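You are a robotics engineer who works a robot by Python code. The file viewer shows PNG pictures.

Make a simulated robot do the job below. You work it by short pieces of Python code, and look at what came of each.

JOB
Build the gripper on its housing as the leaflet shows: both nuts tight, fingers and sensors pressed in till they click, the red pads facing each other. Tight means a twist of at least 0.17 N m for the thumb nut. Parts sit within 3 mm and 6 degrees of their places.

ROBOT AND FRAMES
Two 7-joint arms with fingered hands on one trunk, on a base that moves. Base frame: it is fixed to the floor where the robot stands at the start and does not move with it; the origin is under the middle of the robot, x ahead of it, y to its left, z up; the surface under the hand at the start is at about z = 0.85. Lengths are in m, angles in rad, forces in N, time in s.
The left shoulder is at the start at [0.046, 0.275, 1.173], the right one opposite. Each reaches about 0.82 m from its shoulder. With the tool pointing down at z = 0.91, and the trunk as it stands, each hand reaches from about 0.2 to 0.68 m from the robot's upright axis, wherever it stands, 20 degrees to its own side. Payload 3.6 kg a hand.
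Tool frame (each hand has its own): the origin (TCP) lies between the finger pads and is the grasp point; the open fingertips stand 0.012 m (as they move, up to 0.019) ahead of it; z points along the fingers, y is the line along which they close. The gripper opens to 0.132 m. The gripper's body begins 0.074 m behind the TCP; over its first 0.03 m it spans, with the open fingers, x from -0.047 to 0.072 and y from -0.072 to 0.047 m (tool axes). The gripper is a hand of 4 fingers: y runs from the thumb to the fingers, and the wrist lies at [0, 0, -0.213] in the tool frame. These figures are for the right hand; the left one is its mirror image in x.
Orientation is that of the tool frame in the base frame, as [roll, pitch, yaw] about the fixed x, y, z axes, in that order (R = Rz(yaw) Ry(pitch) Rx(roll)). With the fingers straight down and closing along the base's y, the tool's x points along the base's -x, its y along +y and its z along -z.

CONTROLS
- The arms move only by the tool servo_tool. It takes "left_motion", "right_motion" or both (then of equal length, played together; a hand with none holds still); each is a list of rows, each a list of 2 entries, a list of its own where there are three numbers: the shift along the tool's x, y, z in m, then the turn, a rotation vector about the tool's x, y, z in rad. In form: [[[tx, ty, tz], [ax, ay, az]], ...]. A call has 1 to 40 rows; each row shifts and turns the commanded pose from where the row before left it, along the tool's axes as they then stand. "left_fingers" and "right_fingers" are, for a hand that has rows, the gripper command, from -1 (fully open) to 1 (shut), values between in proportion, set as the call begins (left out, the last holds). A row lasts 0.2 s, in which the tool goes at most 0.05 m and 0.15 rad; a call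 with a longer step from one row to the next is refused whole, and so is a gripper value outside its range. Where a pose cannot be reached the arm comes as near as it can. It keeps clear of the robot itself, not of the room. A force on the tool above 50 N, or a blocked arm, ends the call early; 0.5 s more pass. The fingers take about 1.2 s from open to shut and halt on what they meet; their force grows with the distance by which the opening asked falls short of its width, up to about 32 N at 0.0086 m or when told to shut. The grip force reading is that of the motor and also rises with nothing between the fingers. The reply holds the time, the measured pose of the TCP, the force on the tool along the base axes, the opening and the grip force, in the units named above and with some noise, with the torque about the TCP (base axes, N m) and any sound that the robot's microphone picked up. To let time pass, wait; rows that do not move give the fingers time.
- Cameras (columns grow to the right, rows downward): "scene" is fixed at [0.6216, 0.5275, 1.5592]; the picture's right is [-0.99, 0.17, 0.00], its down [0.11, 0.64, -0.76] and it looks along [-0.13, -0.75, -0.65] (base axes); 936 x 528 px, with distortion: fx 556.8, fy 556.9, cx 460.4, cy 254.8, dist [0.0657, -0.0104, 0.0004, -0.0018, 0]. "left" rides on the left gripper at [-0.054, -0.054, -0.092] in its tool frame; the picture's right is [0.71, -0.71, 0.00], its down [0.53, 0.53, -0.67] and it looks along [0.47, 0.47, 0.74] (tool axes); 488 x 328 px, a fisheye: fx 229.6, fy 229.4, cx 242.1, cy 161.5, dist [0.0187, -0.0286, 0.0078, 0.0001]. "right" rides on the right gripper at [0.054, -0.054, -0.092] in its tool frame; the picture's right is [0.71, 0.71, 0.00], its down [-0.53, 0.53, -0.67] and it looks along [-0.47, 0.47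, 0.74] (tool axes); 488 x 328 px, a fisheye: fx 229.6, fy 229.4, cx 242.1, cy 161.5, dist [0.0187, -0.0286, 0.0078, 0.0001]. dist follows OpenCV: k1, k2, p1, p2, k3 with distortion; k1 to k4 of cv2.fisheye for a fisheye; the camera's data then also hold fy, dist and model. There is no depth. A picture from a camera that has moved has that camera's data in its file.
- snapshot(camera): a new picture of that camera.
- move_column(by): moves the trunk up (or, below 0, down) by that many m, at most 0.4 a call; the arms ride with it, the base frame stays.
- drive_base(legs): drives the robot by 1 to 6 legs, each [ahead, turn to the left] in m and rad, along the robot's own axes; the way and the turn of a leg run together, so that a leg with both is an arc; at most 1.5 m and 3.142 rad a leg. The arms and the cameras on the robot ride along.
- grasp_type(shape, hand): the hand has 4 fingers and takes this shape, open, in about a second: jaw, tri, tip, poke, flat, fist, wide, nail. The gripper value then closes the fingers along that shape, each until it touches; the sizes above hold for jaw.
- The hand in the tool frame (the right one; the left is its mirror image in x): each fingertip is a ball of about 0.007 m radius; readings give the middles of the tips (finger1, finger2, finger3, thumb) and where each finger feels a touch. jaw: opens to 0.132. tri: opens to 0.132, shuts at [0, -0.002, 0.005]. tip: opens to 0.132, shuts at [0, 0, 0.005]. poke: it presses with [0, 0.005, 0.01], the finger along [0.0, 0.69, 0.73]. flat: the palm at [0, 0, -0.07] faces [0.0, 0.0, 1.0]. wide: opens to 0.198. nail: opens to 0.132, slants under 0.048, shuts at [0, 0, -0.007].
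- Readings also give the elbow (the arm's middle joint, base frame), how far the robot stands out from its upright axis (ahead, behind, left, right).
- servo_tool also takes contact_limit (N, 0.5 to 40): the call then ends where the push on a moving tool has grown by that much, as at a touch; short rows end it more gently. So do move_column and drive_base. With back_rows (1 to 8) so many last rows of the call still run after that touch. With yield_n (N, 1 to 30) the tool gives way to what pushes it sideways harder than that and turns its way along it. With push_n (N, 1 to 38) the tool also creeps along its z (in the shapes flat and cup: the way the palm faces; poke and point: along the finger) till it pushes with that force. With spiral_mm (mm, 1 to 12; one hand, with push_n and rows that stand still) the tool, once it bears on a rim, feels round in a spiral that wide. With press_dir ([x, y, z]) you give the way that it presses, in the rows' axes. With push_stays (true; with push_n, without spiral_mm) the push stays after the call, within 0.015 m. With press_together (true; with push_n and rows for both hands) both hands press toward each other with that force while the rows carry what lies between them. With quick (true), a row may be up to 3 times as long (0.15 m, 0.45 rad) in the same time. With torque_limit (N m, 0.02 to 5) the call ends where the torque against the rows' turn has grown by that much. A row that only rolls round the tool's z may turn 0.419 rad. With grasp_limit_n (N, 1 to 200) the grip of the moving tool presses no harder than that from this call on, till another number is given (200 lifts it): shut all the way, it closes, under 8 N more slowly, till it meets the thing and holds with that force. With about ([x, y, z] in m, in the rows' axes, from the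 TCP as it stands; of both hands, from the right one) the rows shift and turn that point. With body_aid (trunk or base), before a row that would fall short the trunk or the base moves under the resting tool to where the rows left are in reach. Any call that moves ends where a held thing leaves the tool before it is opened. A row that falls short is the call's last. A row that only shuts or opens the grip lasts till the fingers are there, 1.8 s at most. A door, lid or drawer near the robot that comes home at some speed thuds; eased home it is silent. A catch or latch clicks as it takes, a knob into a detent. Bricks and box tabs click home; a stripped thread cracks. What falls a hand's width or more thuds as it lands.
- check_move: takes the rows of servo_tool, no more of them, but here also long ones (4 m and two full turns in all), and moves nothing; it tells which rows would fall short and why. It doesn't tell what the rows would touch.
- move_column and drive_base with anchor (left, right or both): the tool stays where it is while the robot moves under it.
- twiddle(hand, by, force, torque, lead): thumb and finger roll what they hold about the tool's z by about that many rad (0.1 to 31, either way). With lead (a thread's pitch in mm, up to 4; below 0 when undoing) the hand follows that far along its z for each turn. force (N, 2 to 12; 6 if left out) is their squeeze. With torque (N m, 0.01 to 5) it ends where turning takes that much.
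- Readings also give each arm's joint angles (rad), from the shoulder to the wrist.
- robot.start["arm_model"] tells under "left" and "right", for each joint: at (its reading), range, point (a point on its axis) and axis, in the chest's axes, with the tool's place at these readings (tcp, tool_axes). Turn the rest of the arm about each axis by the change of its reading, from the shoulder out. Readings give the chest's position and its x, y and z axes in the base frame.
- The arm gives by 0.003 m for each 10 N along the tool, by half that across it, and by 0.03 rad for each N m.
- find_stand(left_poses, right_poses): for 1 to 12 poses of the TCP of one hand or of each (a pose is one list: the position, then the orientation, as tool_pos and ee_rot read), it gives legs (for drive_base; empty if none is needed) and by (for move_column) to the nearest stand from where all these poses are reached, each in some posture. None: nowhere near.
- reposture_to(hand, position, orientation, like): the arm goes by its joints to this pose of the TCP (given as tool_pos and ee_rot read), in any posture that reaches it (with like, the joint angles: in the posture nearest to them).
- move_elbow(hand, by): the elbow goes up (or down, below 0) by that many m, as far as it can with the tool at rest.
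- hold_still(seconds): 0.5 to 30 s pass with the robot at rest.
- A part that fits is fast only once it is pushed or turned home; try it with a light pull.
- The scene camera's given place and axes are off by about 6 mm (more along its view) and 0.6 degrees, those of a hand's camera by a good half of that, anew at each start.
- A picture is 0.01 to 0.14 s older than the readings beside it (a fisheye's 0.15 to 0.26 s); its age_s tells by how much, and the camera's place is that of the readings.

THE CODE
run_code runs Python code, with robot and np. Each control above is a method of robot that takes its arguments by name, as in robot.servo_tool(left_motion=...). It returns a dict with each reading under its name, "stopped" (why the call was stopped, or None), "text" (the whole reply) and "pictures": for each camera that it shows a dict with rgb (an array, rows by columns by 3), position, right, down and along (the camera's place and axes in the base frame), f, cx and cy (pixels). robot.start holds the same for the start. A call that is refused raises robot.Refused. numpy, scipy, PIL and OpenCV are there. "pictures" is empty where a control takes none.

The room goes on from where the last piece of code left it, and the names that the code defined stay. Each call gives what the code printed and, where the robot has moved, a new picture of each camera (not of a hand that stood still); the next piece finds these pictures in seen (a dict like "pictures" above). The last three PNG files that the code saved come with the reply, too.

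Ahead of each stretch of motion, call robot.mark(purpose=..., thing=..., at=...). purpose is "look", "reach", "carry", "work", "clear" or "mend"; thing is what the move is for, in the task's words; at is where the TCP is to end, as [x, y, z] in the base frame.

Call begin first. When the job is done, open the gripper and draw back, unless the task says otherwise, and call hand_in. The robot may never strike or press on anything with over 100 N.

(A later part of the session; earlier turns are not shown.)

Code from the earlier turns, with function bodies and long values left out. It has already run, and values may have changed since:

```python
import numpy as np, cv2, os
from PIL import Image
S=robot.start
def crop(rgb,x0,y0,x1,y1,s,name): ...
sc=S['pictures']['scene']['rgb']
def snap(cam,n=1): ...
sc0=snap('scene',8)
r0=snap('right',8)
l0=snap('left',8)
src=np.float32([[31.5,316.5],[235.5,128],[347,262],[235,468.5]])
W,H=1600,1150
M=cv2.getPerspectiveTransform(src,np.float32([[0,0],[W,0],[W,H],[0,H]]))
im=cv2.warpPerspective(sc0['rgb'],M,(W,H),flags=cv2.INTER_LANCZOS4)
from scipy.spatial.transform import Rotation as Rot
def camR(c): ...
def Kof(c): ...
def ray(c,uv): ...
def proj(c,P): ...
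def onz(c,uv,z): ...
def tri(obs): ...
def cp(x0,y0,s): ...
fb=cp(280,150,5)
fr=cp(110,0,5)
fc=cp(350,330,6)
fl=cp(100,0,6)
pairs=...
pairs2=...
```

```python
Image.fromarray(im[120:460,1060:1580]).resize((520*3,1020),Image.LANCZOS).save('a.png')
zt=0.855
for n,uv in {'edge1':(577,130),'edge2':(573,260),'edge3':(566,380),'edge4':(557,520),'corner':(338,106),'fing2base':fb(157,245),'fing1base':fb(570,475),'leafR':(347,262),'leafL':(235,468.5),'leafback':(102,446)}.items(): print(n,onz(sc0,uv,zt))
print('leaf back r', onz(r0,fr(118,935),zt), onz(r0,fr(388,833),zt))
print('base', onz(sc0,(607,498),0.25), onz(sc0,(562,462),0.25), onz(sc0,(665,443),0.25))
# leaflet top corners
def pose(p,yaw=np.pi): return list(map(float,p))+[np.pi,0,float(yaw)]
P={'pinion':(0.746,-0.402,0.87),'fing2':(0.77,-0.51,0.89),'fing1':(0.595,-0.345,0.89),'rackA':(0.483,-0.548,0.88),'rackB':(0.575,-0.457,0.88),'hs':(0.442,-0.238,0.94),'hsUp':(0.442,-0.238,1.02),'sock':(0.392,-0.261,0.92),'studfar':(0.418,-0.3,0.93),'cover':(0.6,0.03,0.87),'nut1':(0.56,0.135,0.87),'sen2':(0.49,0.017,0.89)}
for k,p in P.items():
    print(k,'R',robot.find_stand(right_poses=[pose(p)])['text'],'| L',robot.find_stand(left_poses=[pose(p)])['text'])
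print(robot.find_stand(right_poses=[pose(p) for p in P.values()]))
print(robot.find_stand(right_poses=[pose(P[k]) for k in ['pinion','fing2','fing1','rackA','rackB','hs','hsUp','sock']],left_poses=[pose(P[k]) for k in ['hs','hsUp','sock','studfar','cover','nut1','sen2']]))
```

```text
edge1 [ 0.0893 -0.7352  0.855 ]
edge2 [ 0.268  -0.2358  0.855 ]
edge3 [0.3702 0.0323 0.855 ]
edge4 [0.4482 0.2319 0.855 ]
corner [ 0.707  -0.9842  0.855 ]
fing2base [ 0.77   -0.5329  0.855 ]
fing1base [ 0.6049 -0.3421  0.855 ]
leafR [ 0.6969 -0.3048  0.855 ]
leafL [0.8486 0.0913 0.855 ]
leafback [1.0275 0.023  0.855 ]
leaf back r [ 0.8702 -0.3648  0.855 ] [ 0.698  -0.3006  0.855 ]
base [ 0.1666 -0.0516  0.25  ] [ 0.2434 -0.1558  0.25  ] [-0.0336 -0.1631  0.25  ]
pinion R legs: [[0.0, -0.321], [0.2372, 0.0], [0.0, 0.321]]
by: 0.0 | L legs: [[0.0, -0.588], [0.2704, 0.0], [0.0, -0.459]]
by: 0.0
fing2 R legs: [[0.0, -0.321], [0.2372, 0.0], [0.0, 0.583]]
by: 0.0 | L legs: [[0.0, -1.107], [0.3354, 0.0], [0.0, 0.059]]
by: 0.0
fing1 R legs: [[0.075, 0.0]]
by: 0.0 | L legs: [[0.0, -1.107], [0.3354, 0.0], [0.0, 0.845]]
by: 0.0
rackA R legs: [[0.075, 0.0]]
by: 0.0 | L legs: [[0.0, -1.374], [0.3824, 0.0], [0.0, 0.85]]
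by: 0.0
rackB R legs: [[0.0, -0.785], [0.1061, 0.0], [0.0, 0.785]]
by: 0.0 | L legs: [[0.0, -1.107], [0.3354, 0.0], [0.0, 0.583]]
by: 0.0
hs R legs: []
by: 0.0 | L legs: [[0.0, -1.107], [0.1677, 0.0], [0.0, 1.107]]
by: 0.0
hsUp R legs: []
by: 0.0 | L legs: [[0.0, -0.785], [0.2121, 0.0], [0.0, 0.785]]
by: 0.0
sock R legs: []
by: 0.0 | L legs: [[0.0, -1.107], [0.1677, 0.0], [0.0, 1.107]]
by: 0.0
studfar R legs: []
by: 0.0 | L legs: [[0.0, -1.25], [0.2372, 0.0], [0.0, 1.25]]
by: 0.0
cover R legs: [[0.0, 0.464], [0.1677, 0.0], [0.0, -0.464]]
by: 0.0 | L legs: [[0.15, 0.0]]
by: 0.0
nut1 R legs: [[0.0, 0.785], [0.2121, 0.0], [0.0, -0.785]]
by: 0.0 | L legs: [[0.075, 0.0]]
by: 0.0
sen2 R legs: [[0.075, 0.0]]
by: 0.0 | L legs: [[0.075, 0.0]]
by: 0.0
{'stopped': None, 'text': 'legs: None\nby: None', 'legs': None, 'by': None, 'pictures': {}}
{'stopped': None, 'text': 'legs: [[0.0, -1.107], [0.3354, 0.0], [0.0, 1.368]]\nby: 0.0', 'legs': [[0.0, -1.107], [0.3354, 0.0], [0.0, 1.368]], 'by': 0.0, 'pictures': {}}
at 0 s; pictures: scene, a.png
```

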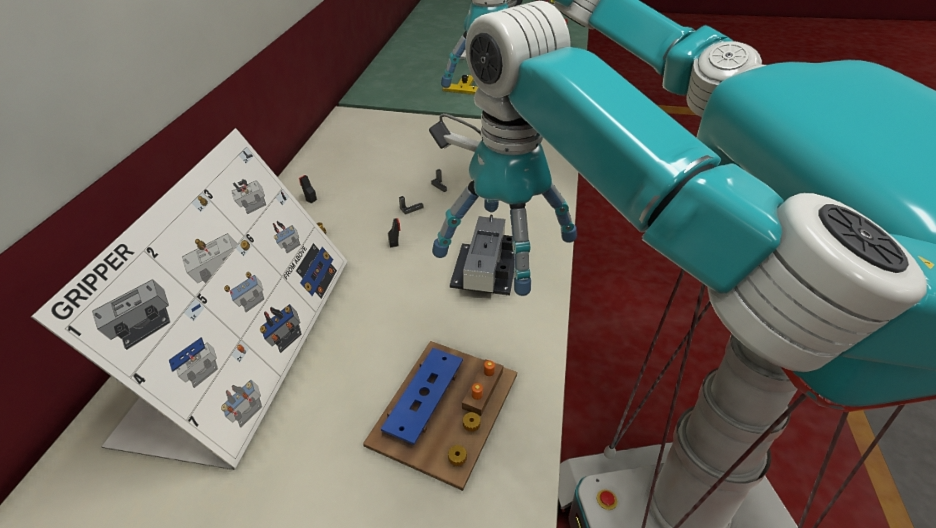

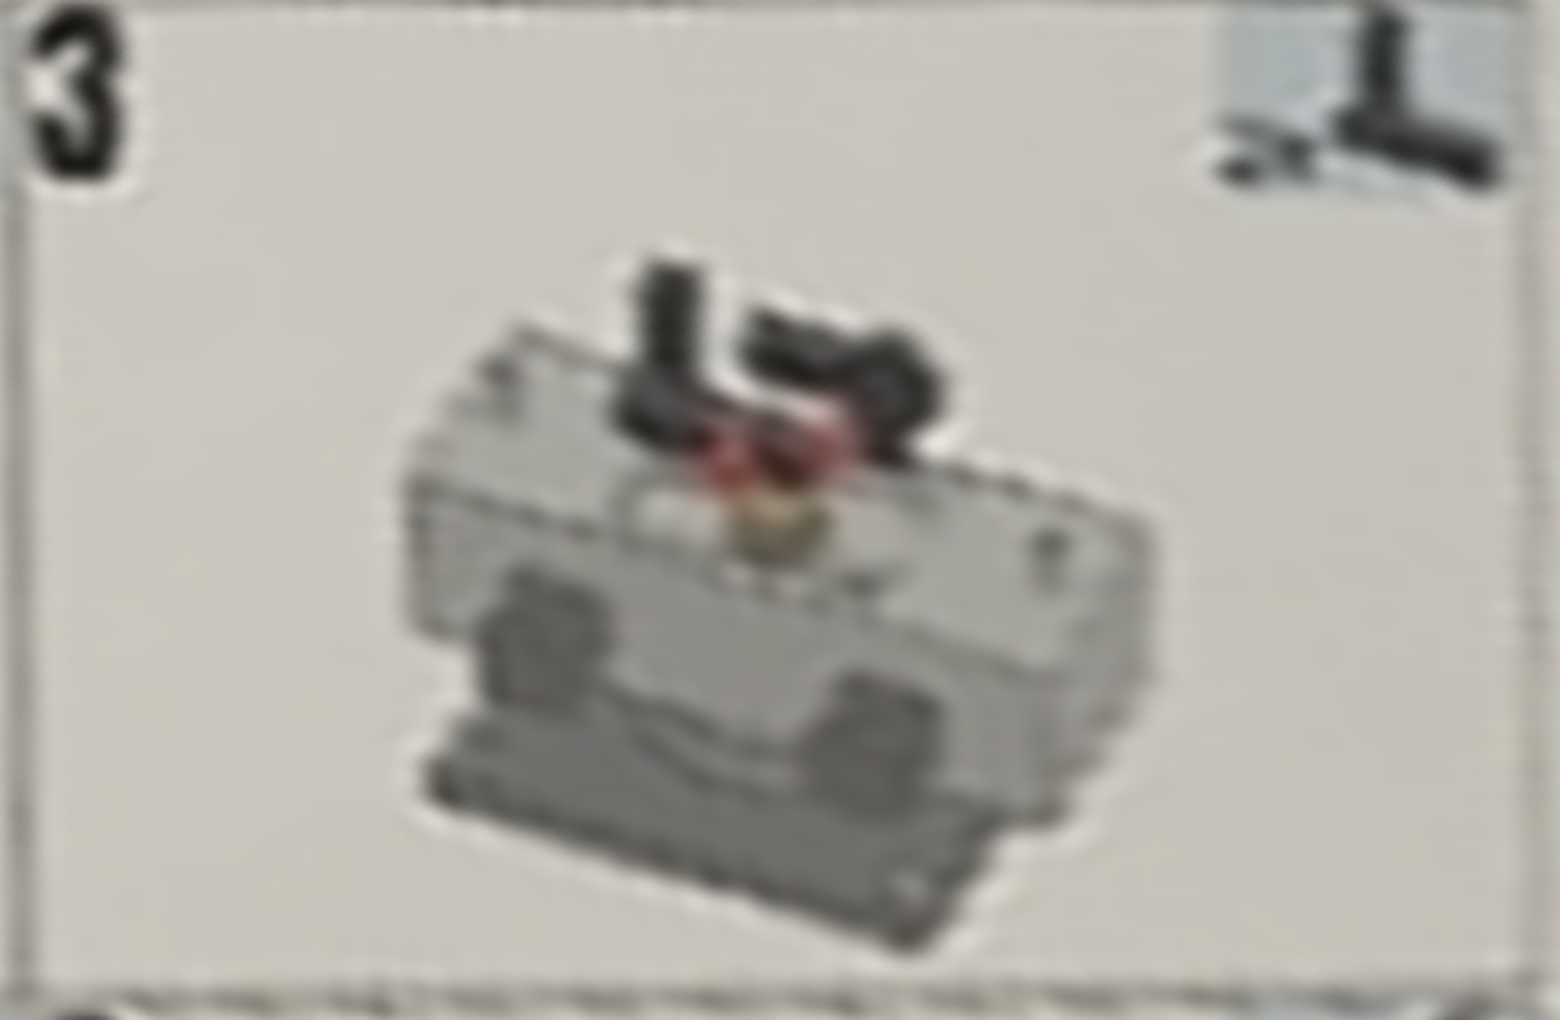

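```python
AM=robot.start['arm_model']
def Rz(a): return Rot.from_rotvec([0,0,a]).as_matrix()
def fk(h,q):
    m=AM[h]; R=np.eye(3); t=np.zeros(3); pts=[]; axs=[]
    for i in range(7):
        a=np.array(m['axis'][i]); a/=np.linalg.norm(a); p=np.array(m['point'][i])
        pts.append(R@p+t); axs.append(R@a)
        Ri=Rot.from_rotvec(a*(q[i]-m['at'][i])).as_matrix()
        t=R@(p-Ri@p)+t; R=R@Ri
    return R@np.array(m['tcp'])+t, R@np.array(m['tool_axes']).T, np.array(pts), np.array(axs)
for h in ('left','right'):
    p,R,pts,axs=fk(h,AM[h]['at']); print(h,p,R)
    sh=pts[1]; print(np.linalg.norm(pts[3]-sh),np.linalg.norm(pts[5]-pts[3]))
    q=np.array(AM[h]['at']); 
    for e in (0.035,0.3,0.5,0.7,1.0,2.0,2.3,2.51):
        q[3]=e; pts=fk(h,q)[2]; print(e,round(np.linalg.norm(pts[5]-pts[1]),3),end='; ')
    print()
nvec=np.array([0.9362,-0.3514,0]); tvec=np.array([0.3514,0.9362,0])
def nt(p): p=np.array(p); return np.array([p@nvec,p@tvec,p[2]])
# leaflet top corners
for uv,tt in (((235.5,128),nt(onz(sc0,(347,262),zt))[1]),((31.5,316.5),nt(onz(sc0,(235,468.5),zt))[1])):
    d=ray(sc0,uv); s=(tt-sc0['position']@tvec)/(d@tvec); print('leaf top',nt(sc0['position']+s*d))
for p in (onz(sc0,(347,262),zt),onz(sc0,(235,468.5),zt),onz(r0,fr(118,935),zt), onz(r0,fr(388,833),zt), onz(r0,fr(158,775),zt+0.005)): print(nt(p))
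crop(sc0['rgb'],540,250,936,528,3,'a.png')
g=lambda x:(255*(x/255.)**0.55).astype(np.uint8)
crop(g(l0['rgb']),0,0,488,328,3,'b.png')
crop(g(r0['rgb']),0,0,488,328,3,'c.png')
```

```text
left [0.4804 0.0528 0.0229] [[-0.9996 -0.0001  0.0296]
 [-0.0001  1.     -0.0001]
 [-0.0296 -0.0001 -0.9996]]
0.31334297502896086 0.28945246587306867
0.035 0.601; 0.3 0.602; 0.5 0.596; 0.7 0.584; 1.0 0.555; 2.0 0.374; 2.3 0.299; 2.51 0.243; 
right [ 0.4024 -0.409   0.0108] [[-0.9996  0.      0.0295]
 [ 0.      1.      0.0001]
 [-0.0295  0.0001 -0.9996]]
0.31335554885784295 0.289430803474682
0.035 0.601; 0.3 0.602; 0.5 0.596; 0.7 0.584; 1.0 0.555; 2.0 0.374; 2.3 0.299; 2.51 0.243; 
leaf top [ 0.9109 -0.0404  1.1205]
leaf top [0.9154 0.3837 1.1182]
[ 0.7595 -0.0404  0.855 ]
[0.7624 0.3837 0.855 ]
[ 0.9428 -0.0357  0.855 ]
[ 0.7591 -0.0362  0.855 ]
[ 0.8364 -0.1155  0.86  ]
at 0 s; pictures: a.png, b.png, c.png
```

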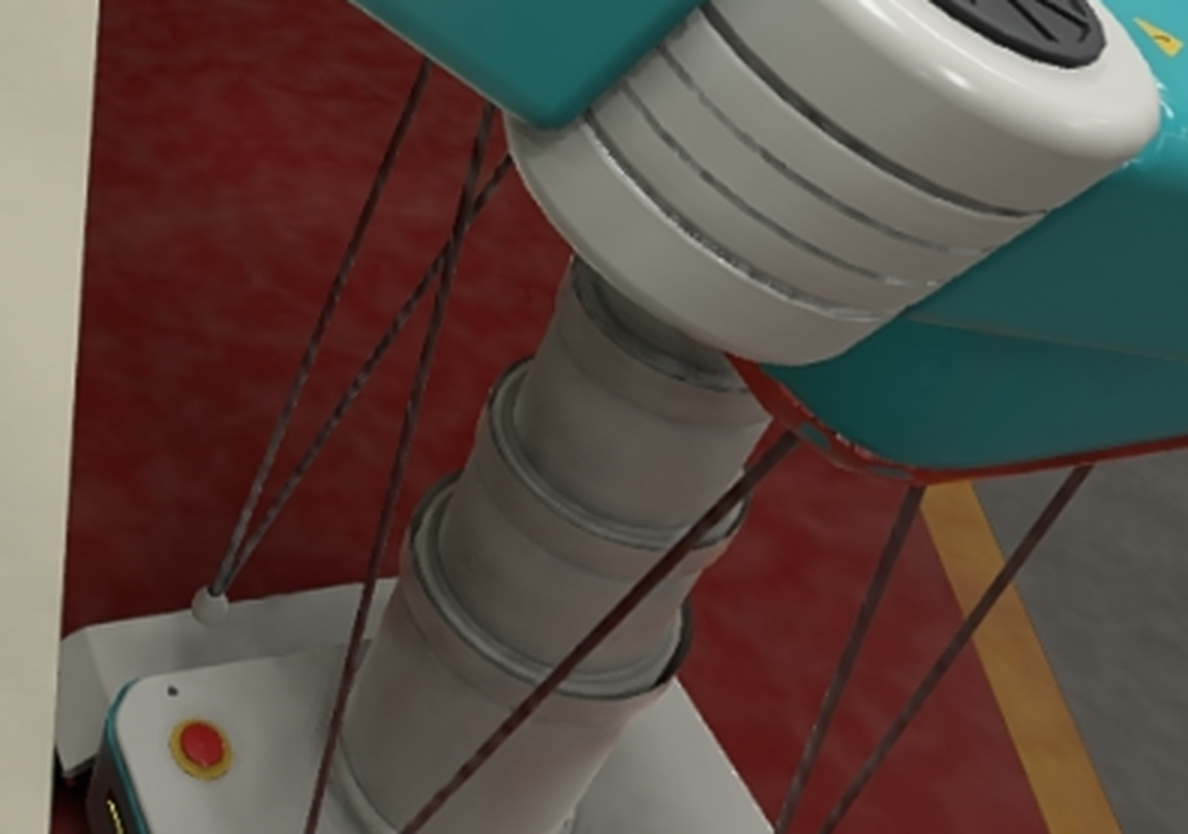

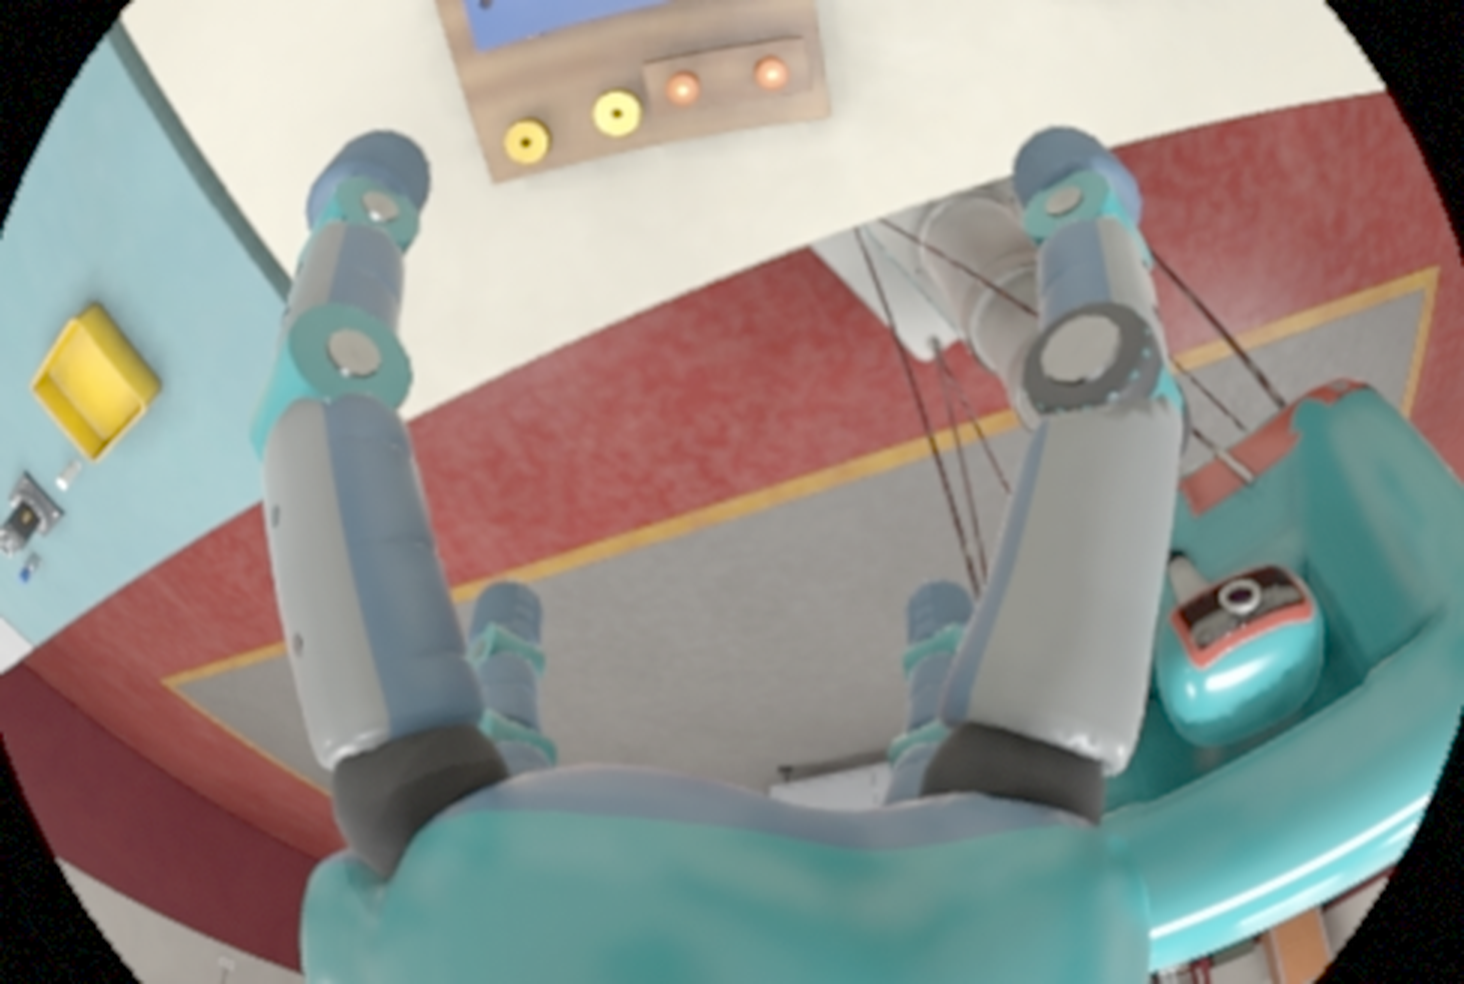

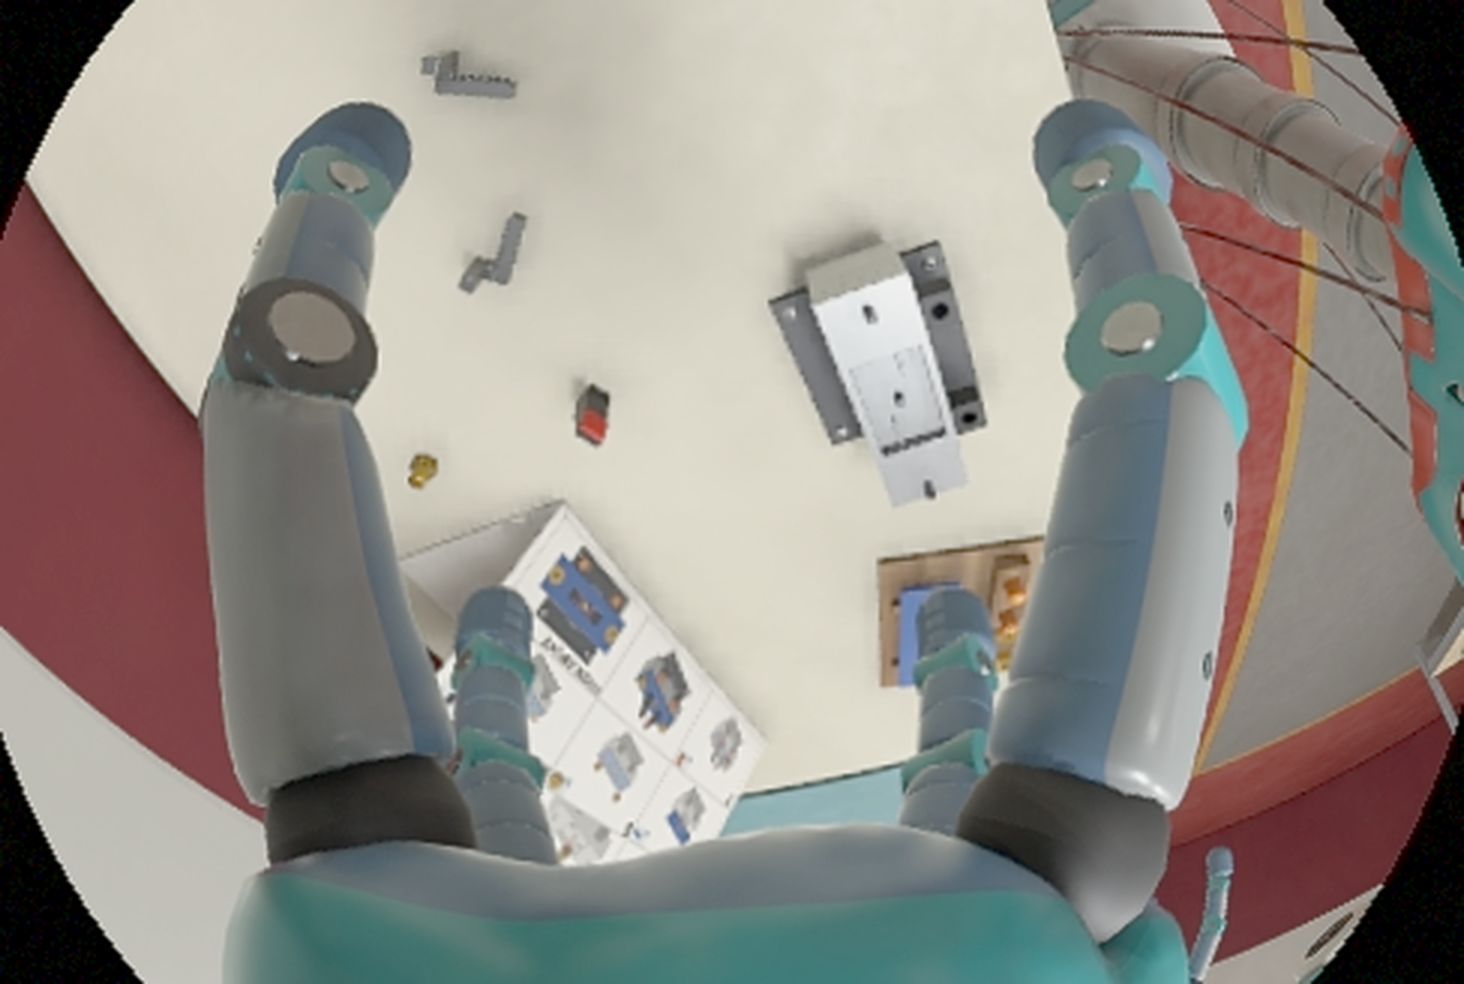

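```python
def W(n,t,z): return n*nvec+t*tvec+np.array([0,0,z])
Rt={'pinion':(0.837,-0.115,0.875),'fing2':(0.908,-0.229,0.89),'fing2up':(0.90,-0.229,0.96),'hsR':(0.497,-0.092,0.935),'hsRup':(0.497,-0.092,0.97),'hsR2':(0.497,-0.044,0.935),'rackA':(0.644,-0.343,0.88)}
Lt={'cover':(0.551,0.239,0.875),'farstud':(0.497,-0.134,0.93),'farsock':(0.458,-0.107,0.92),'nut1':(0.477,0.323,0.87),'sen':(0.455,0.189,0.89)}
def dists(n0,t0,th,dz=0):
    out={}
    for T,s in ((Rt,-1),(Lt,1)):
        Sx=np.array([n0+0.046*np.cos(th)-s*0.275*np.sin(th),t0+0.046*np.sin(th)+s*0.275*np.cos(th),1.173+dz])
        for k,p in T.items(): out[k]=np.linalg.norm(np.array(p)+[0,0,.213]-Sx)
    return out
for n0 in (0.12,0.14,0.16,0.18,0.2):
    best=None
    for t0 in np.arange(-0.35,0.1,0.01):
        for th in np.radians(np.arange(0,70,2)):
            d=dists(n0,t0,th); m=min(0.6-max(d.values()),(min(d.values())-0.243)*1.0)
            if best is None or m>best[0]: best=(m,t0,np.degrees(th),d)
    print(n0,round(best[0],3),round(best[1],2),round(best[2]),{k:round(float(v),3) for k,v in best[3].items()})
# how far does the arm really reach?
for dx in (0.18,0.2,0.22):
    r=robot.check_move(right_motion=[[[-dx,0.13,0.26],[0,0,0]]]); print(dx,np.linalg.norm(np.array([0.4104+dx,-0.278,0.884+.213])-[0.046,-0.275,1.173]),r['text'])
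```

```text
0.12 0.011 -0.11 40 {'pinion': 0.542, 'fing2': 0.584, 'fing2up': 0.571, 'hsR': 0.26, 'hsRup': 0.259, 'hsR2': 0.298, 'rackA': 0.326, 'cover': 0.589, 'farstud': 0.583, 'farsock': 0.536, 'nut1': 0.542, 'sen': 0.485}
0.14 0.026 -0.13 38 {'pinion': 0.539, 'fing2': 0.574, 'fing2up': 0.562, 'hsR': 0.274, 'hsRup': 0.273, 'hsR2': 0.314, 'rackA': 0.31, 'cover': 0.564, 'farstud': 0.551, 'farsock': 0.504, 'nut1': 0.522, 'sen': 0.459}
0.16 0.04 -0.16 38 {'pinion': 0.533, 'fing2': 0.56, 'fing2up': 0.548, 'hsR': 0.289, 'hsRup': 0.288, 'hsR2': 0.332, 'rackA': 0.29, 'cover': 0.553, 'farstud': 0.519, 'farsock': 0.474, 'nut1': 0.517, 'sen': 0.446}
0.18 0.041 -0.16 34 {'pinion': 0.534, 'fing2': 0.557, 'fing2up': 0.545, 'hsR': 0.299, 'hsRup': 0.298, 'hsR2': 0.343, 'rackA': 0.284, 'cover': 0.515, 'farstud': 0.49, 'farsock': 0.444, 'nut1': 0.481, 'sen': 0.408}
0.2 0.043 -0.13 28 {'pinion': 0.53, 'fing2': 0.556, 'fing2up': 0.544, 'hsR': 0.29, 'hsRup': 0.289, 'hsR2': 0.333, 'rackA': 0.286, 'cover': 0.46, 'farstud': 0.471, 'farsock': 0.424, 'nut1': 0.421, 'sen': 0.355}
0.18 0.5496875112279703 every row is in reach
right fingertips at the last pose, as now bent (base frame): [[0.518, -0.279, 0.881], [0.59, -0.207, 0.881], [0.662, -0.279, 0.881], [0.59, -0.352, 0.881]]
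0.2 0.569501852499182 every row is in reach
right fingertips at the last pose, as now bent (base frame): [[0.538, -0.279, 0.881], [0.61, -0.207, 0.881], [0.682, -0.279, 0.881], [0.61, -0.352, 0.881]]
0.22 0.5893287367844876 every row is in reach
right fingertips at the last pose, as now bent (base frame): [[0.558, -0.279, 0.881], [0.63, -0.207, 0.881], [0.702, -0.279, 0.881], [0.63, -0.352, 0.881]]
at 0 s; pictures: scene
```

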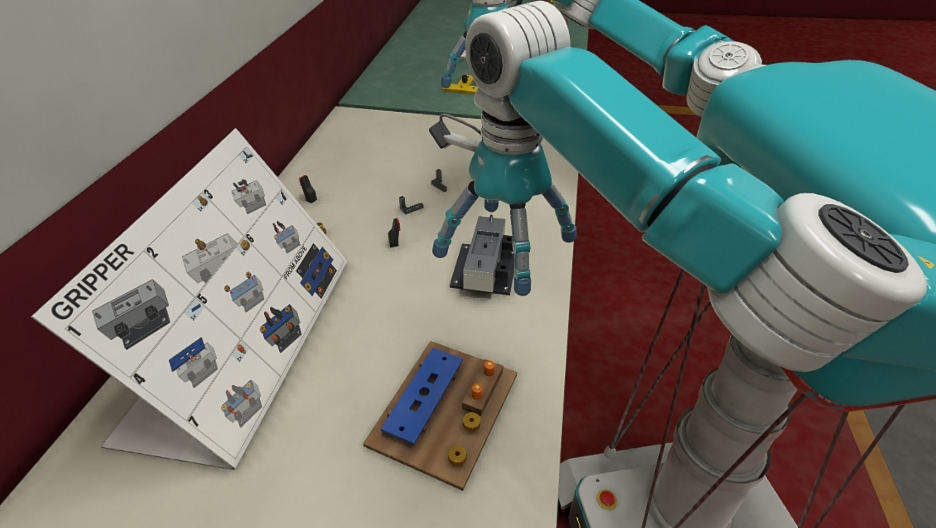

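```python
d=ray(sc0,(848,410)); 
for y in (0.12,0.16,0.2): print('chest rim',sc0['position']+d*(y-sc0['position'][1])/d[1])
tg=W(0.15,-0.15,0); a=np.arctan2(tg[1],tg[0]); L=np.hypot(*tg[:2]); hd=np.radians(38-20.57)
print(tg,a,L,hd)
end=tg+Rz(hd)@np.array(robot.start['right_tool_pos'])
robot.mark(purpose='reach',thing='pinion',at=[float(v) for v in end])
r=robot.drive_base(legs=[[0,float(a)],[float(L),0],[0,float(hd-a)]])
print(r['text']); last=r
```

```text
chest rim [-0.0562  0.12    0.8053]
chest rim [0.0103 0.16   0.8793]
chest rim [0.0768 0.2    0.9533]
[ 0.0877 -0.1931  0.    ] -1.1444731478981922 0.21212698555346512 0.30421088862261164
clock: 8.3
left_tool_pos: [0.5392, -0.0117, 1.1546]
left_ee_rot: [-3.141, -0.003, -2.827]
left_wrist_force: [-0.2, -1.1, 0.5]
left_moment: [-0.02, 0.02, -0.01]
left_width: 0.132
left_gripper_force: 0.0
left_shape: jaw
left_fingertips: [[-0.0728, -0.0003, 0.0051], [-0.0001, 0.0731, 0.0049], [0.0728, 0.0002, 0.0052], [-0.0003, -0.0727, 0.0047]]
left_joint angles: [1.892, 0.534, -1.159, 1.178, -1.309, 1.852, -0.464]
left_elbow: [0.3255, 0.1647, 1.2842]
right_tool_pos: [0.6071, -0.4759, 1.1447]
right_ee_rot: [-3.14, -0.002, -2.827]
right_wrist_force: [-0.2, 0.4, -0.3]
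right_moment: [0.01, 0.0, 0.01]
right_width: 0.1317
right_gripper_force: 0.0
right_shape: jaw
right_fingertips: [[0.0715, 0.0009, 0.0051], [0.0002, 0.0722, 0.0056], [-0.0723, 0.0, 0.0041], [-0.0003, -0.0724, 0.0046]]
right_joint angles: [1.337, 1.459, -0.726, 1.731, -1.299, 2.012, 2.248]
right_elbow: [0.4404, -0.6777, 1.2278]
trunk travel left (down, up): [-0.425, 0.251]
robot x, y, heading: [0.0925, -0.2132, 0.311]
stands out: [0.569, 0.26, 0.357, 0.614]
chest position: [0.0969, -0.2116, 1.1483]
chest axes: [[0.9508, 0.3083, -0.0291], [-0.3084, 0.9512, 0.0003], [0.0277, 0.0087, 0.9996]]
at 8 s; pictures: scene, right, left
```

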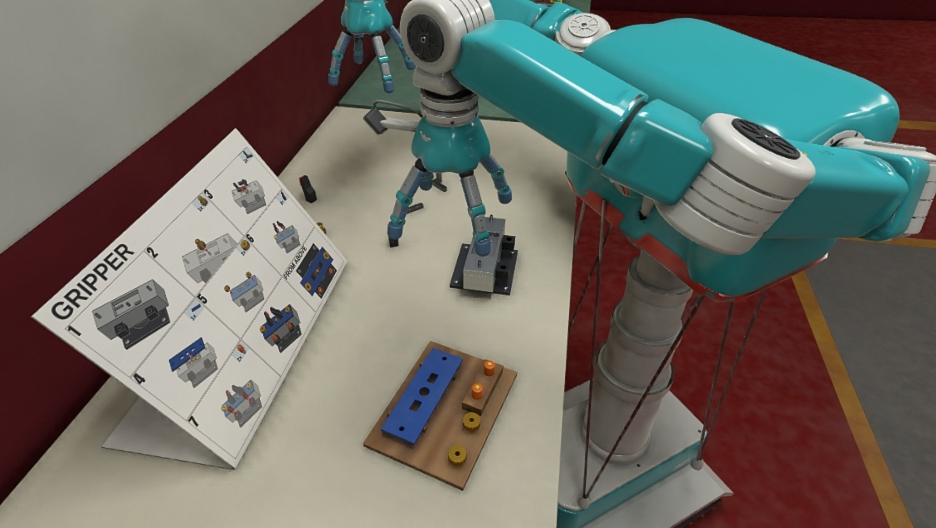

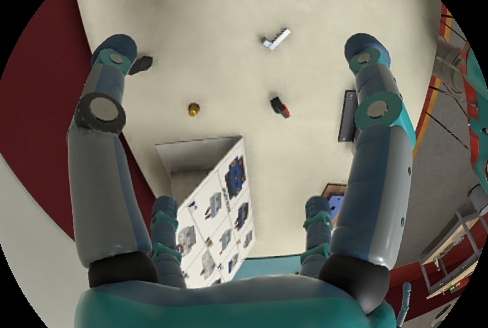

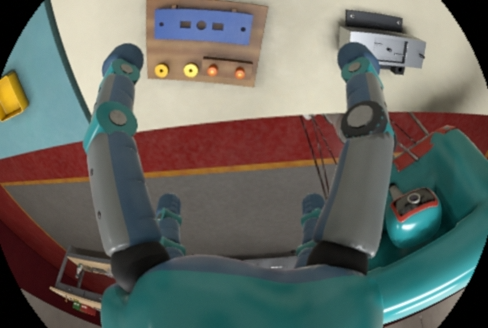

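```python
def snap(cam,n=6):
    ps=[robot.snapshot(camera=cam) for _ in range(n)]
    pics=[p['pictures'][cam] for p in ps]
    d=dict(pics[-1]); d['cam']=cam
    d['rgbf']=np.mean([p['rgb'].astype(np.float32) for p in pics],0)
    d['rgb']=np.clip(d['rgbf']+.5,0,255).astype(np.uint8)
    for k in ('position','right','down','along'): d[k]=np.mean([p[k] for p in pics],0)
    d['sd']=np.std([p['position'] for p in pics],0)
    return d
sc0['cam']='scene'; r0['cam']='right'; l0['cam']='left'
p=robot.snapshot(camera='right'); print(p.keys())
sc1=snap('scene'); r1=snap('right',12); l1=snap('left',12)
print(r1['sd'],r1['position'],seen['right']['position'], np.abs(p['pictures']['right']['rgb'].astype(int)-r1['rgb']).mean())
def Rof(r,h): return Rot.from_euler('xyz',r[h+'_ee_rot']).as_matrix()
for h,c in (('right',r1),('left',l1)):
    R=Rof(last,h); print(h,R.T@(c['position']-last[h+'_tool_pos']),'\n',R.T@camR(c))
for h,c in (('right',r0),('left',l0)):
    R=Rof(robot.start,h); print(h,R.T@(c['position']-robot.start[h+'_tool_pos']),'\n',R.T@camR(c))
crop(r1['rgb'],120,10,320,150,7,'a.png')
crop(l1['rgb'],135,0,285,95,10,'b.png')
crop(l1['rgb'],325,0,440,90,12,'c.png')
```

```text
dict_keys(['stopped', 'text', 'taken', 'pictures'])
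[0. 0. 0.] [ 0.5737 -0.5428  1.2374] [ 0.5737 -0.5428  1.2374] 1.977588131414101
right [ 0.0526 -0.0534 -0.0925] 
 [[ 0.7057 -0.5264 -0.4742]
 [ 0.7085  0.524   0.4727]
 [-0.0003 -0.6695  0.7428]]
left [-0.0544 -0.0546 -0.0926] 
 [[ 0.7084  0.5257  0.471 ]
 [-0.7058  0.5261  0.4743]
 [ 0.0016 -0.6684  0.7438]]
right [ 0.0536 -0.0545 -0.0922] 
 [[ 0.7071 -0.5269 -0.4716]
 [ 0.7071  0.5262  0.4723]
 [-0.0007 -0.6675  0.7446]]
left [-0.0548 -0.0544 -0.0923] 
 [[ 0.7075  0.5264  0.4716]
 [-0.7067  0.5264  0.4728]
 [ 0.0006 -0.6678  0.7444]]
at 8 s; pictures: a.png, b.png, c.png
```

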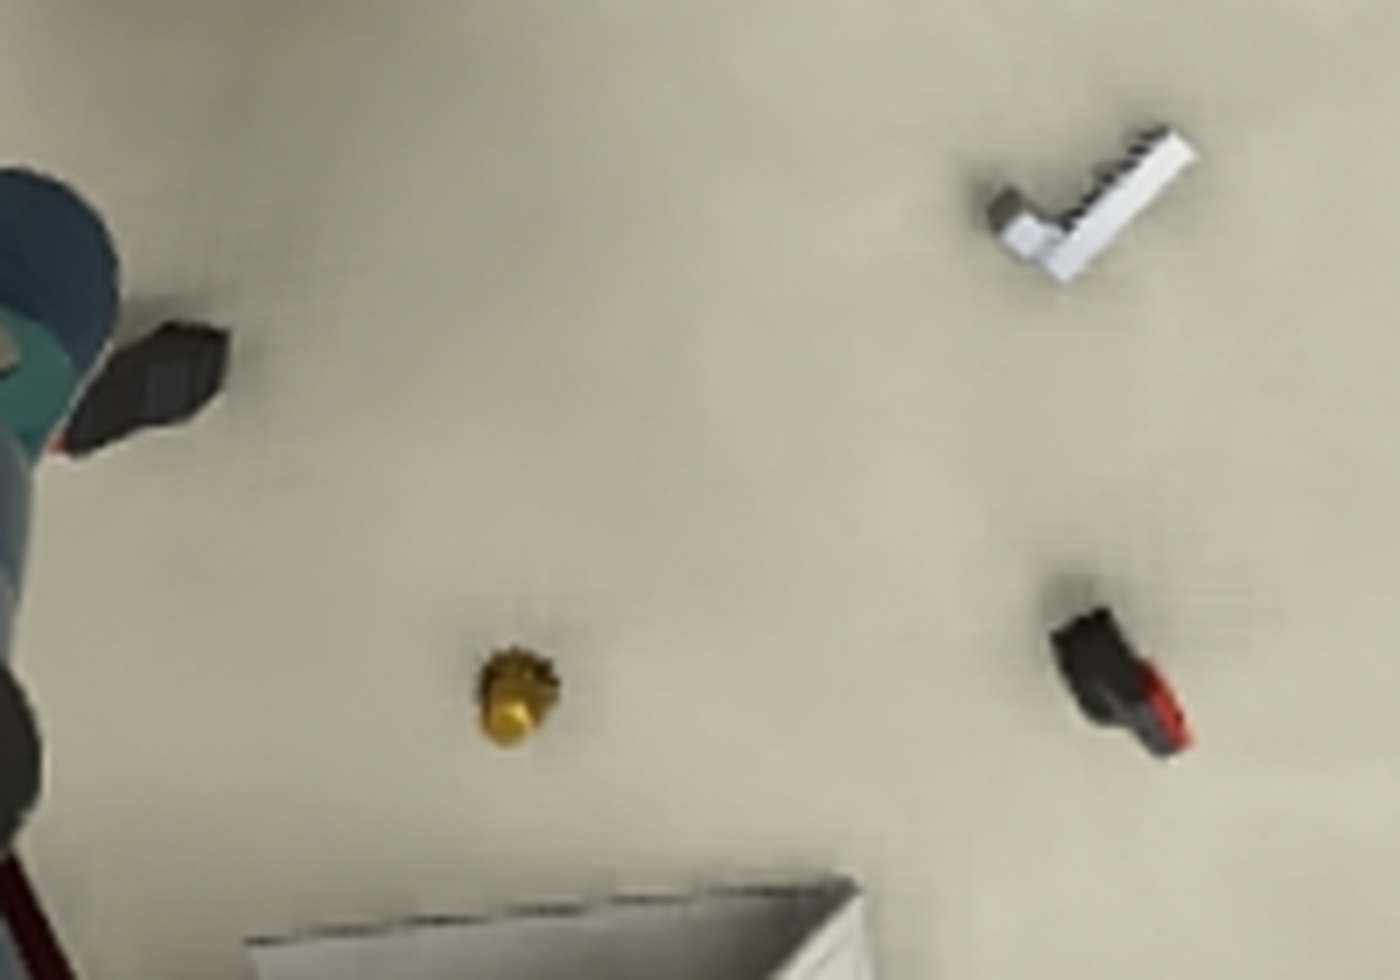

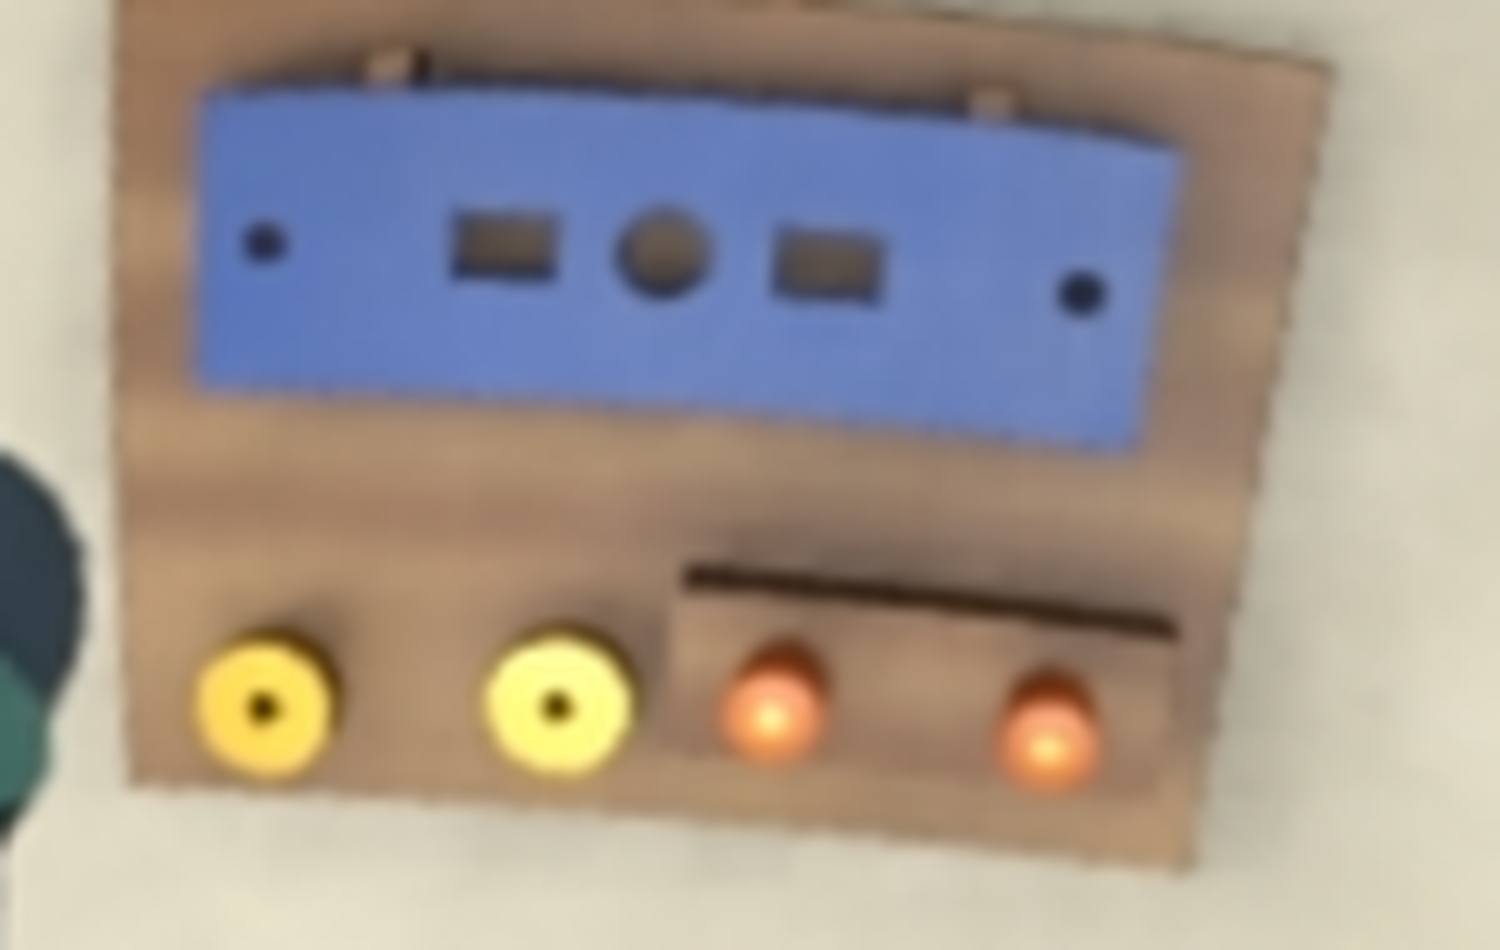

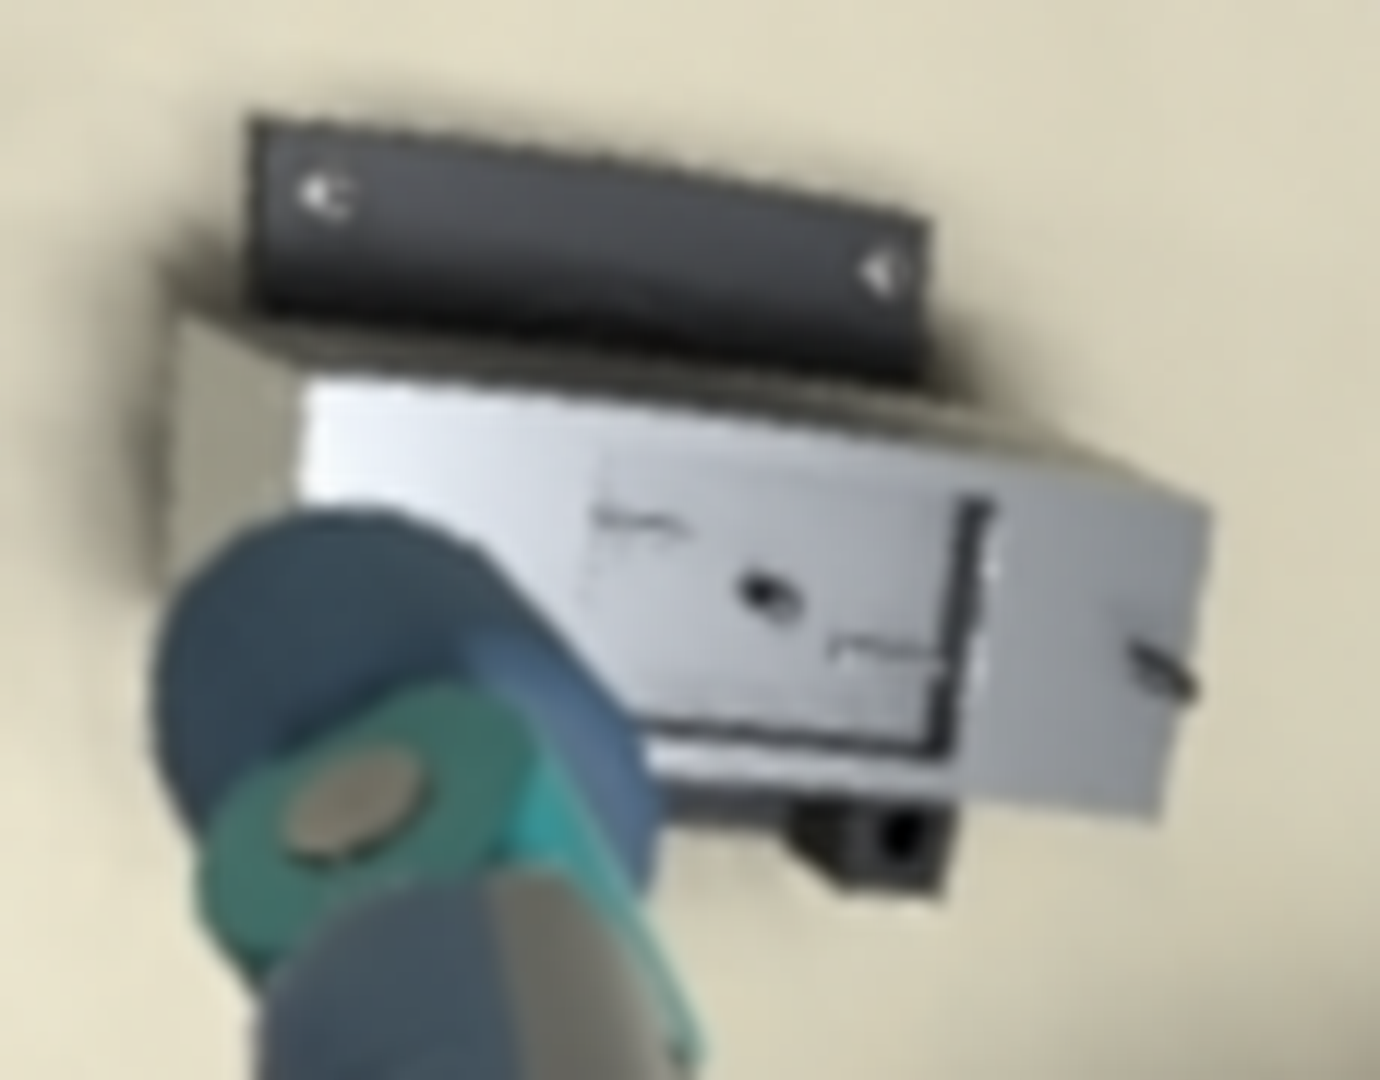

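```python
from scipy.interpolate import CubicSpline
f1=cp(120,10,7)
print('pinion top',*tri([(r0,fr(145,803)),(r1,f1(507,720))]))
print('pinion gear',*tri([(r0,fr(157,775)),(r1,f1(518,686))]))
print('leaf corner',*tri([(r0,fr(388,833)),(r1,f1(856,882))]))
print('leaf back',*tri([(r0,fr(118,935)),(r1,f1(247,942))]))
print('rackB post',*tri([(r0,fr(228,476)),(r1,f1(1025,238))]))
print('rackB end',*tri([(r0,fr(316,362)),(r1,f1(1182,143))]))
ca=0.7444; sa=np.sqrt(1-ca*ca); q2=np.sqrt(.5)
MR={'right':np.array([[q2,q2,0],[-ca*q2,ca*q2,-sa],[-sa*q2,sa*q2,ca]]).T,'left':np.array([[q2,-q2,0],[ca*q2,ca*q2,-sa],[sa*q2,sa*q2,ca]]).T}
MP={'right':np.array([.054,-.054,-.0924]),'left':np.array([-.054,-.054,-.0924])}
def toolof(c,h):
    R=camR(c)@MR[h].T; return c['position']-R@MP[h],R
def cur(h): return toolof(robot.snapshot(camera=h)['pictures'][h],h)
def Rdown(yawdeg): return Rot.from_euler('xyz',[np.pi,0,np.radians(yawdeg)]).as_matrix()
def yawof(R): return np.degrees(np.arctan2(R[1,0],R[0,0]))%360
def rows_from(p0,R0,poses):
    rows=[]; p,R=p0,R0
    for p1,R1 in poses:
        rows.append([(R.T@(p1-p)).tolist(),Rot.from_matrix(R.T@R1).as_rotvec().tolist()]); p,R=p1,R1
    return rows
def plan(p0,R0,pts,dyaw=0.,R1=None,vmax=0.04,wmax=0.12,rnd=0.03,turn=(0.,1.),n=None):
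    """smooth path through corner points pts (corners rounded), yaw change dyaw (deg) spread over the share `turn` of the way"""
    P=[np.array(p0,float)]+[np.array(p,float) for p in pts]; path=[P[0]]
    for i in range(1,len(P)-1):
        a,b,c=P[i-1],P[i],P[i+1]; ra=min(rnd,np.linalg.norm(b-a)*(.5 if i>1 else .7)); rc=min(rnd,np.linalg.norm(c-b)*(.5 if i<len(P)-2 else .7))
        s=b+(a-b)/np.linalg.norm(a-b)*ra; e=b+(c-b)/np.linalg.norm(c-b)*rc
        for u in np.linspace(0,1,15): path.append((1-u)**2*s+2*u*(1-u)*b+u*u*e)
    path.append(P[-1]); path=np.array(path); s=np.r_[0,np.cumsum(np.linalg.norm(np.diff(path,axis=0),axis=1)+1e-12)]
    Rf=Rz(np.radians(dyaw))@R0; res=np.zeros(3) if R1 is None else Rot.from_matrix(Rf.T@R1).as_rotvec()
    for N in ([n] if n else range(1,41)):
        v=np.minimum(np.minimum(np.arange(1,N+1)/2.5,np.arange(N,0,-1)/3.5),1); u=np.cumsum(v)/v.sum()
        w=np.clip((u-turn[0])/(turn[1]-turn[0]),0,1)
        poses=[(np.array([np.interp(ui*s[-1],s,path[:,k]) for k in range(3)]),Rz(np.radians(dyaw)*wi)@R0@Rot.from_rotvec(res*wi).as_matrix()) for ui,wi in zip(u,w)]
        rows=rows_from(p0,R0,poses)
        if max(np.linalg.norm(r[0]) for r in rows)<=vmax and max(np.linalg.norm(r[1]) for r in rows)<=wmax: break
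    return rows
def mkrows(h,pts,yaw=None,dyaw=None,R1=None,**k):
    p0,R0=cur(h)
    if yaw is not None:
        R1=Rdown(yaw)
    if R1 is not None and dyaw is None: dyaw=(yawof(R1)-yawof(R0)+180)%360-180
    return plan(p0,R0,pts,dyaw or 0.,R1,**k)
def gv(w): return float(np.clip(1-2*w/0.132,-1,1))
LOG=[]
def brief(r,h):
    global last; last=r
    keys=[h+k for k in ('_tool_pos','_wrist_force','_moment','_width','_gripper_force','_joint angles')]
    print('t',r.get('clock'),'stopped:',r['stopped'],'|',' '.join(f"{k[len(h)+1:]}={r.get(k)}" for k in keys))
    for l in r['text'].split('\n'):
        k=l.split(':')[0]
        if not (k.startswith(('left_','right_','clock','trunk travel','robot x','stands out','chest'))) or 'touch' in k: print('   >',l)
    if h in r.get('pictures',{}):
        c=r['pictures'][h]; LOG.append((h,r[h+'_tool_pos'],r[h+'_ee_rot'],c['position'],camR(c)))
    p,R=cur(h); print('   pose',p,'yaw %.2f'%yawof(R),'z',R[:,2],'tips',r.get(h+'_fingertips'))
def servo(h,rows,w=None,f=None,**k):
    kw={h+'_motion':rows}; 
    if w is not None: kw[h+'_fingers']=gv(w)
    if f is not None: kw[h+'_fingers']=f
    r=robot.servo_tool(**kw,**k); brief(r,h); return r
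def mark(p,t,at): robot.mark(purpose=p,thing=t,at=[float(v) for v in at])
def check(h,rows): print(len(rows),'rows:',robot.check_move(**{h+'_motion':rows})['text'])
print(cur('right'))
rows=mkrows('right',[(0.725,-0.43,0.99),(0.744,-0.404,0.925)],yaw=172); check('right',rows)
```

```text
pinion top [ 0.7493 -0.401   0.8727] [[-0.0, -0.1], [0.0, 0.1]]
pinion gear [ 0.7496 -0.4013  0.8535] [[0.0, 0.0], [-0.0, -0.0]]
leaf corner [ 0.6977 -0.3009  0.8552] [[-0.0, -0.1], [0.0, 0.1]]
leaf back [ 0.89   -0.3619  0.8393] [[-0.2, -0.4], [0.1, 0.5]]
rackB post [ 0.577  -0.4565  0.8828] [[-0.1, -0.1], [0.0, 0.1]]
rackB end [ 0.5341 -0.4566  0.8563] [[-0.0, -0.1], [0.0, 0.1]]
(array([ 0.6084, -0.4748,  1.145 ]), array([[-0.9515, -0.3075, -0.0006],
       [-0.3075,  0.9515,  0.0002],
       [ 0.0005,  0.0004, -1.    ]]))
9 rows: every row is in reach
right fingertips at the last pose, as now bent (base frame): [[0.671, -0.394, 0.921], [0.753, -0.333, 0.921], [0.814, -0.414, 0.921], [0.733, -0.477, 0.921]]
at 8 s; pictures: scene
```

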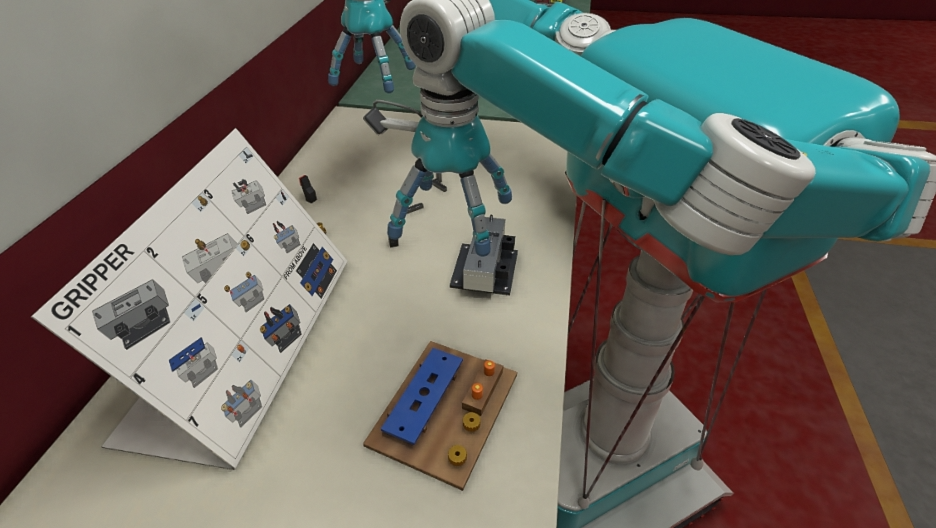

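```python
mark('reach','pinion',(0.748,-0.402,0.915))
r=robot.grasp_type(shape='tip',hand='right'); brief(r,'right')
rows=mkrows('right',[(0.735,-0.42,0.975),(0.748,-0.402,0.915)],yaw=172)
r=servo('right',rows,w=0.034); print(r['right_elbow'],r['chest position'])
r2=snap('right'); sc2=snap('scene')
crop(r2['rgb'],94,30,394,280,5,'a.png')
```

```text
t 9.2 stopped: None | tool_pos=[0.6087, -0.4746, 1.145] wrist_force=[-0.7, 0.2, 0.6] moment=[0.0, 0.03, 0.03] width=0.1318 gripper_force=0.1 joint angles=[1.335, 1.457, -0.726, 1.731, -1.3, 2.011, 2.248]
   pose [ 0.6081 -0.4737  1.1452] yaw 197.99 z [-0.0006  0.0003 -1.    ] tips [[0.0933, 0.0001, -0.0072], [0.0002, 0.0722, 0.0056], [-0.094, 0.0001, -0.009], [-0.0003, -0.0724, 0.0046]]
t 12.3 stopped: None | tool_pos=[0.7486, -0.4036, 0.9176] wrist_force=[0.9, -0.5, -0.6] moment=[0.01, 0.01, -0.03] width=0.0337 gripper_force=0.0 joint angles=[1.272, 1.018, -1.164, 1.189, -1.599, 1.527, 2.449]
   > right joints allow a turn about the tool's z of: [0.524, -5.411]
   pose [ 0.7474 -0.4034  0.9174] yaw 171.93 z [ 0.0004 -0.0045 -1.    ] tips [[0.0969, 0.0002, -0.0103], [-0.0001, 0.0221, 0.0045], [-0.0945, -0.0004, -0.0071], [0.0, -0.0241, 0.0044]]
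[0.5161, -0.5781, 1.1454] [0.0987, -0.211, 1.1467]
at 12 s; pictures: scene, right, a.png
```

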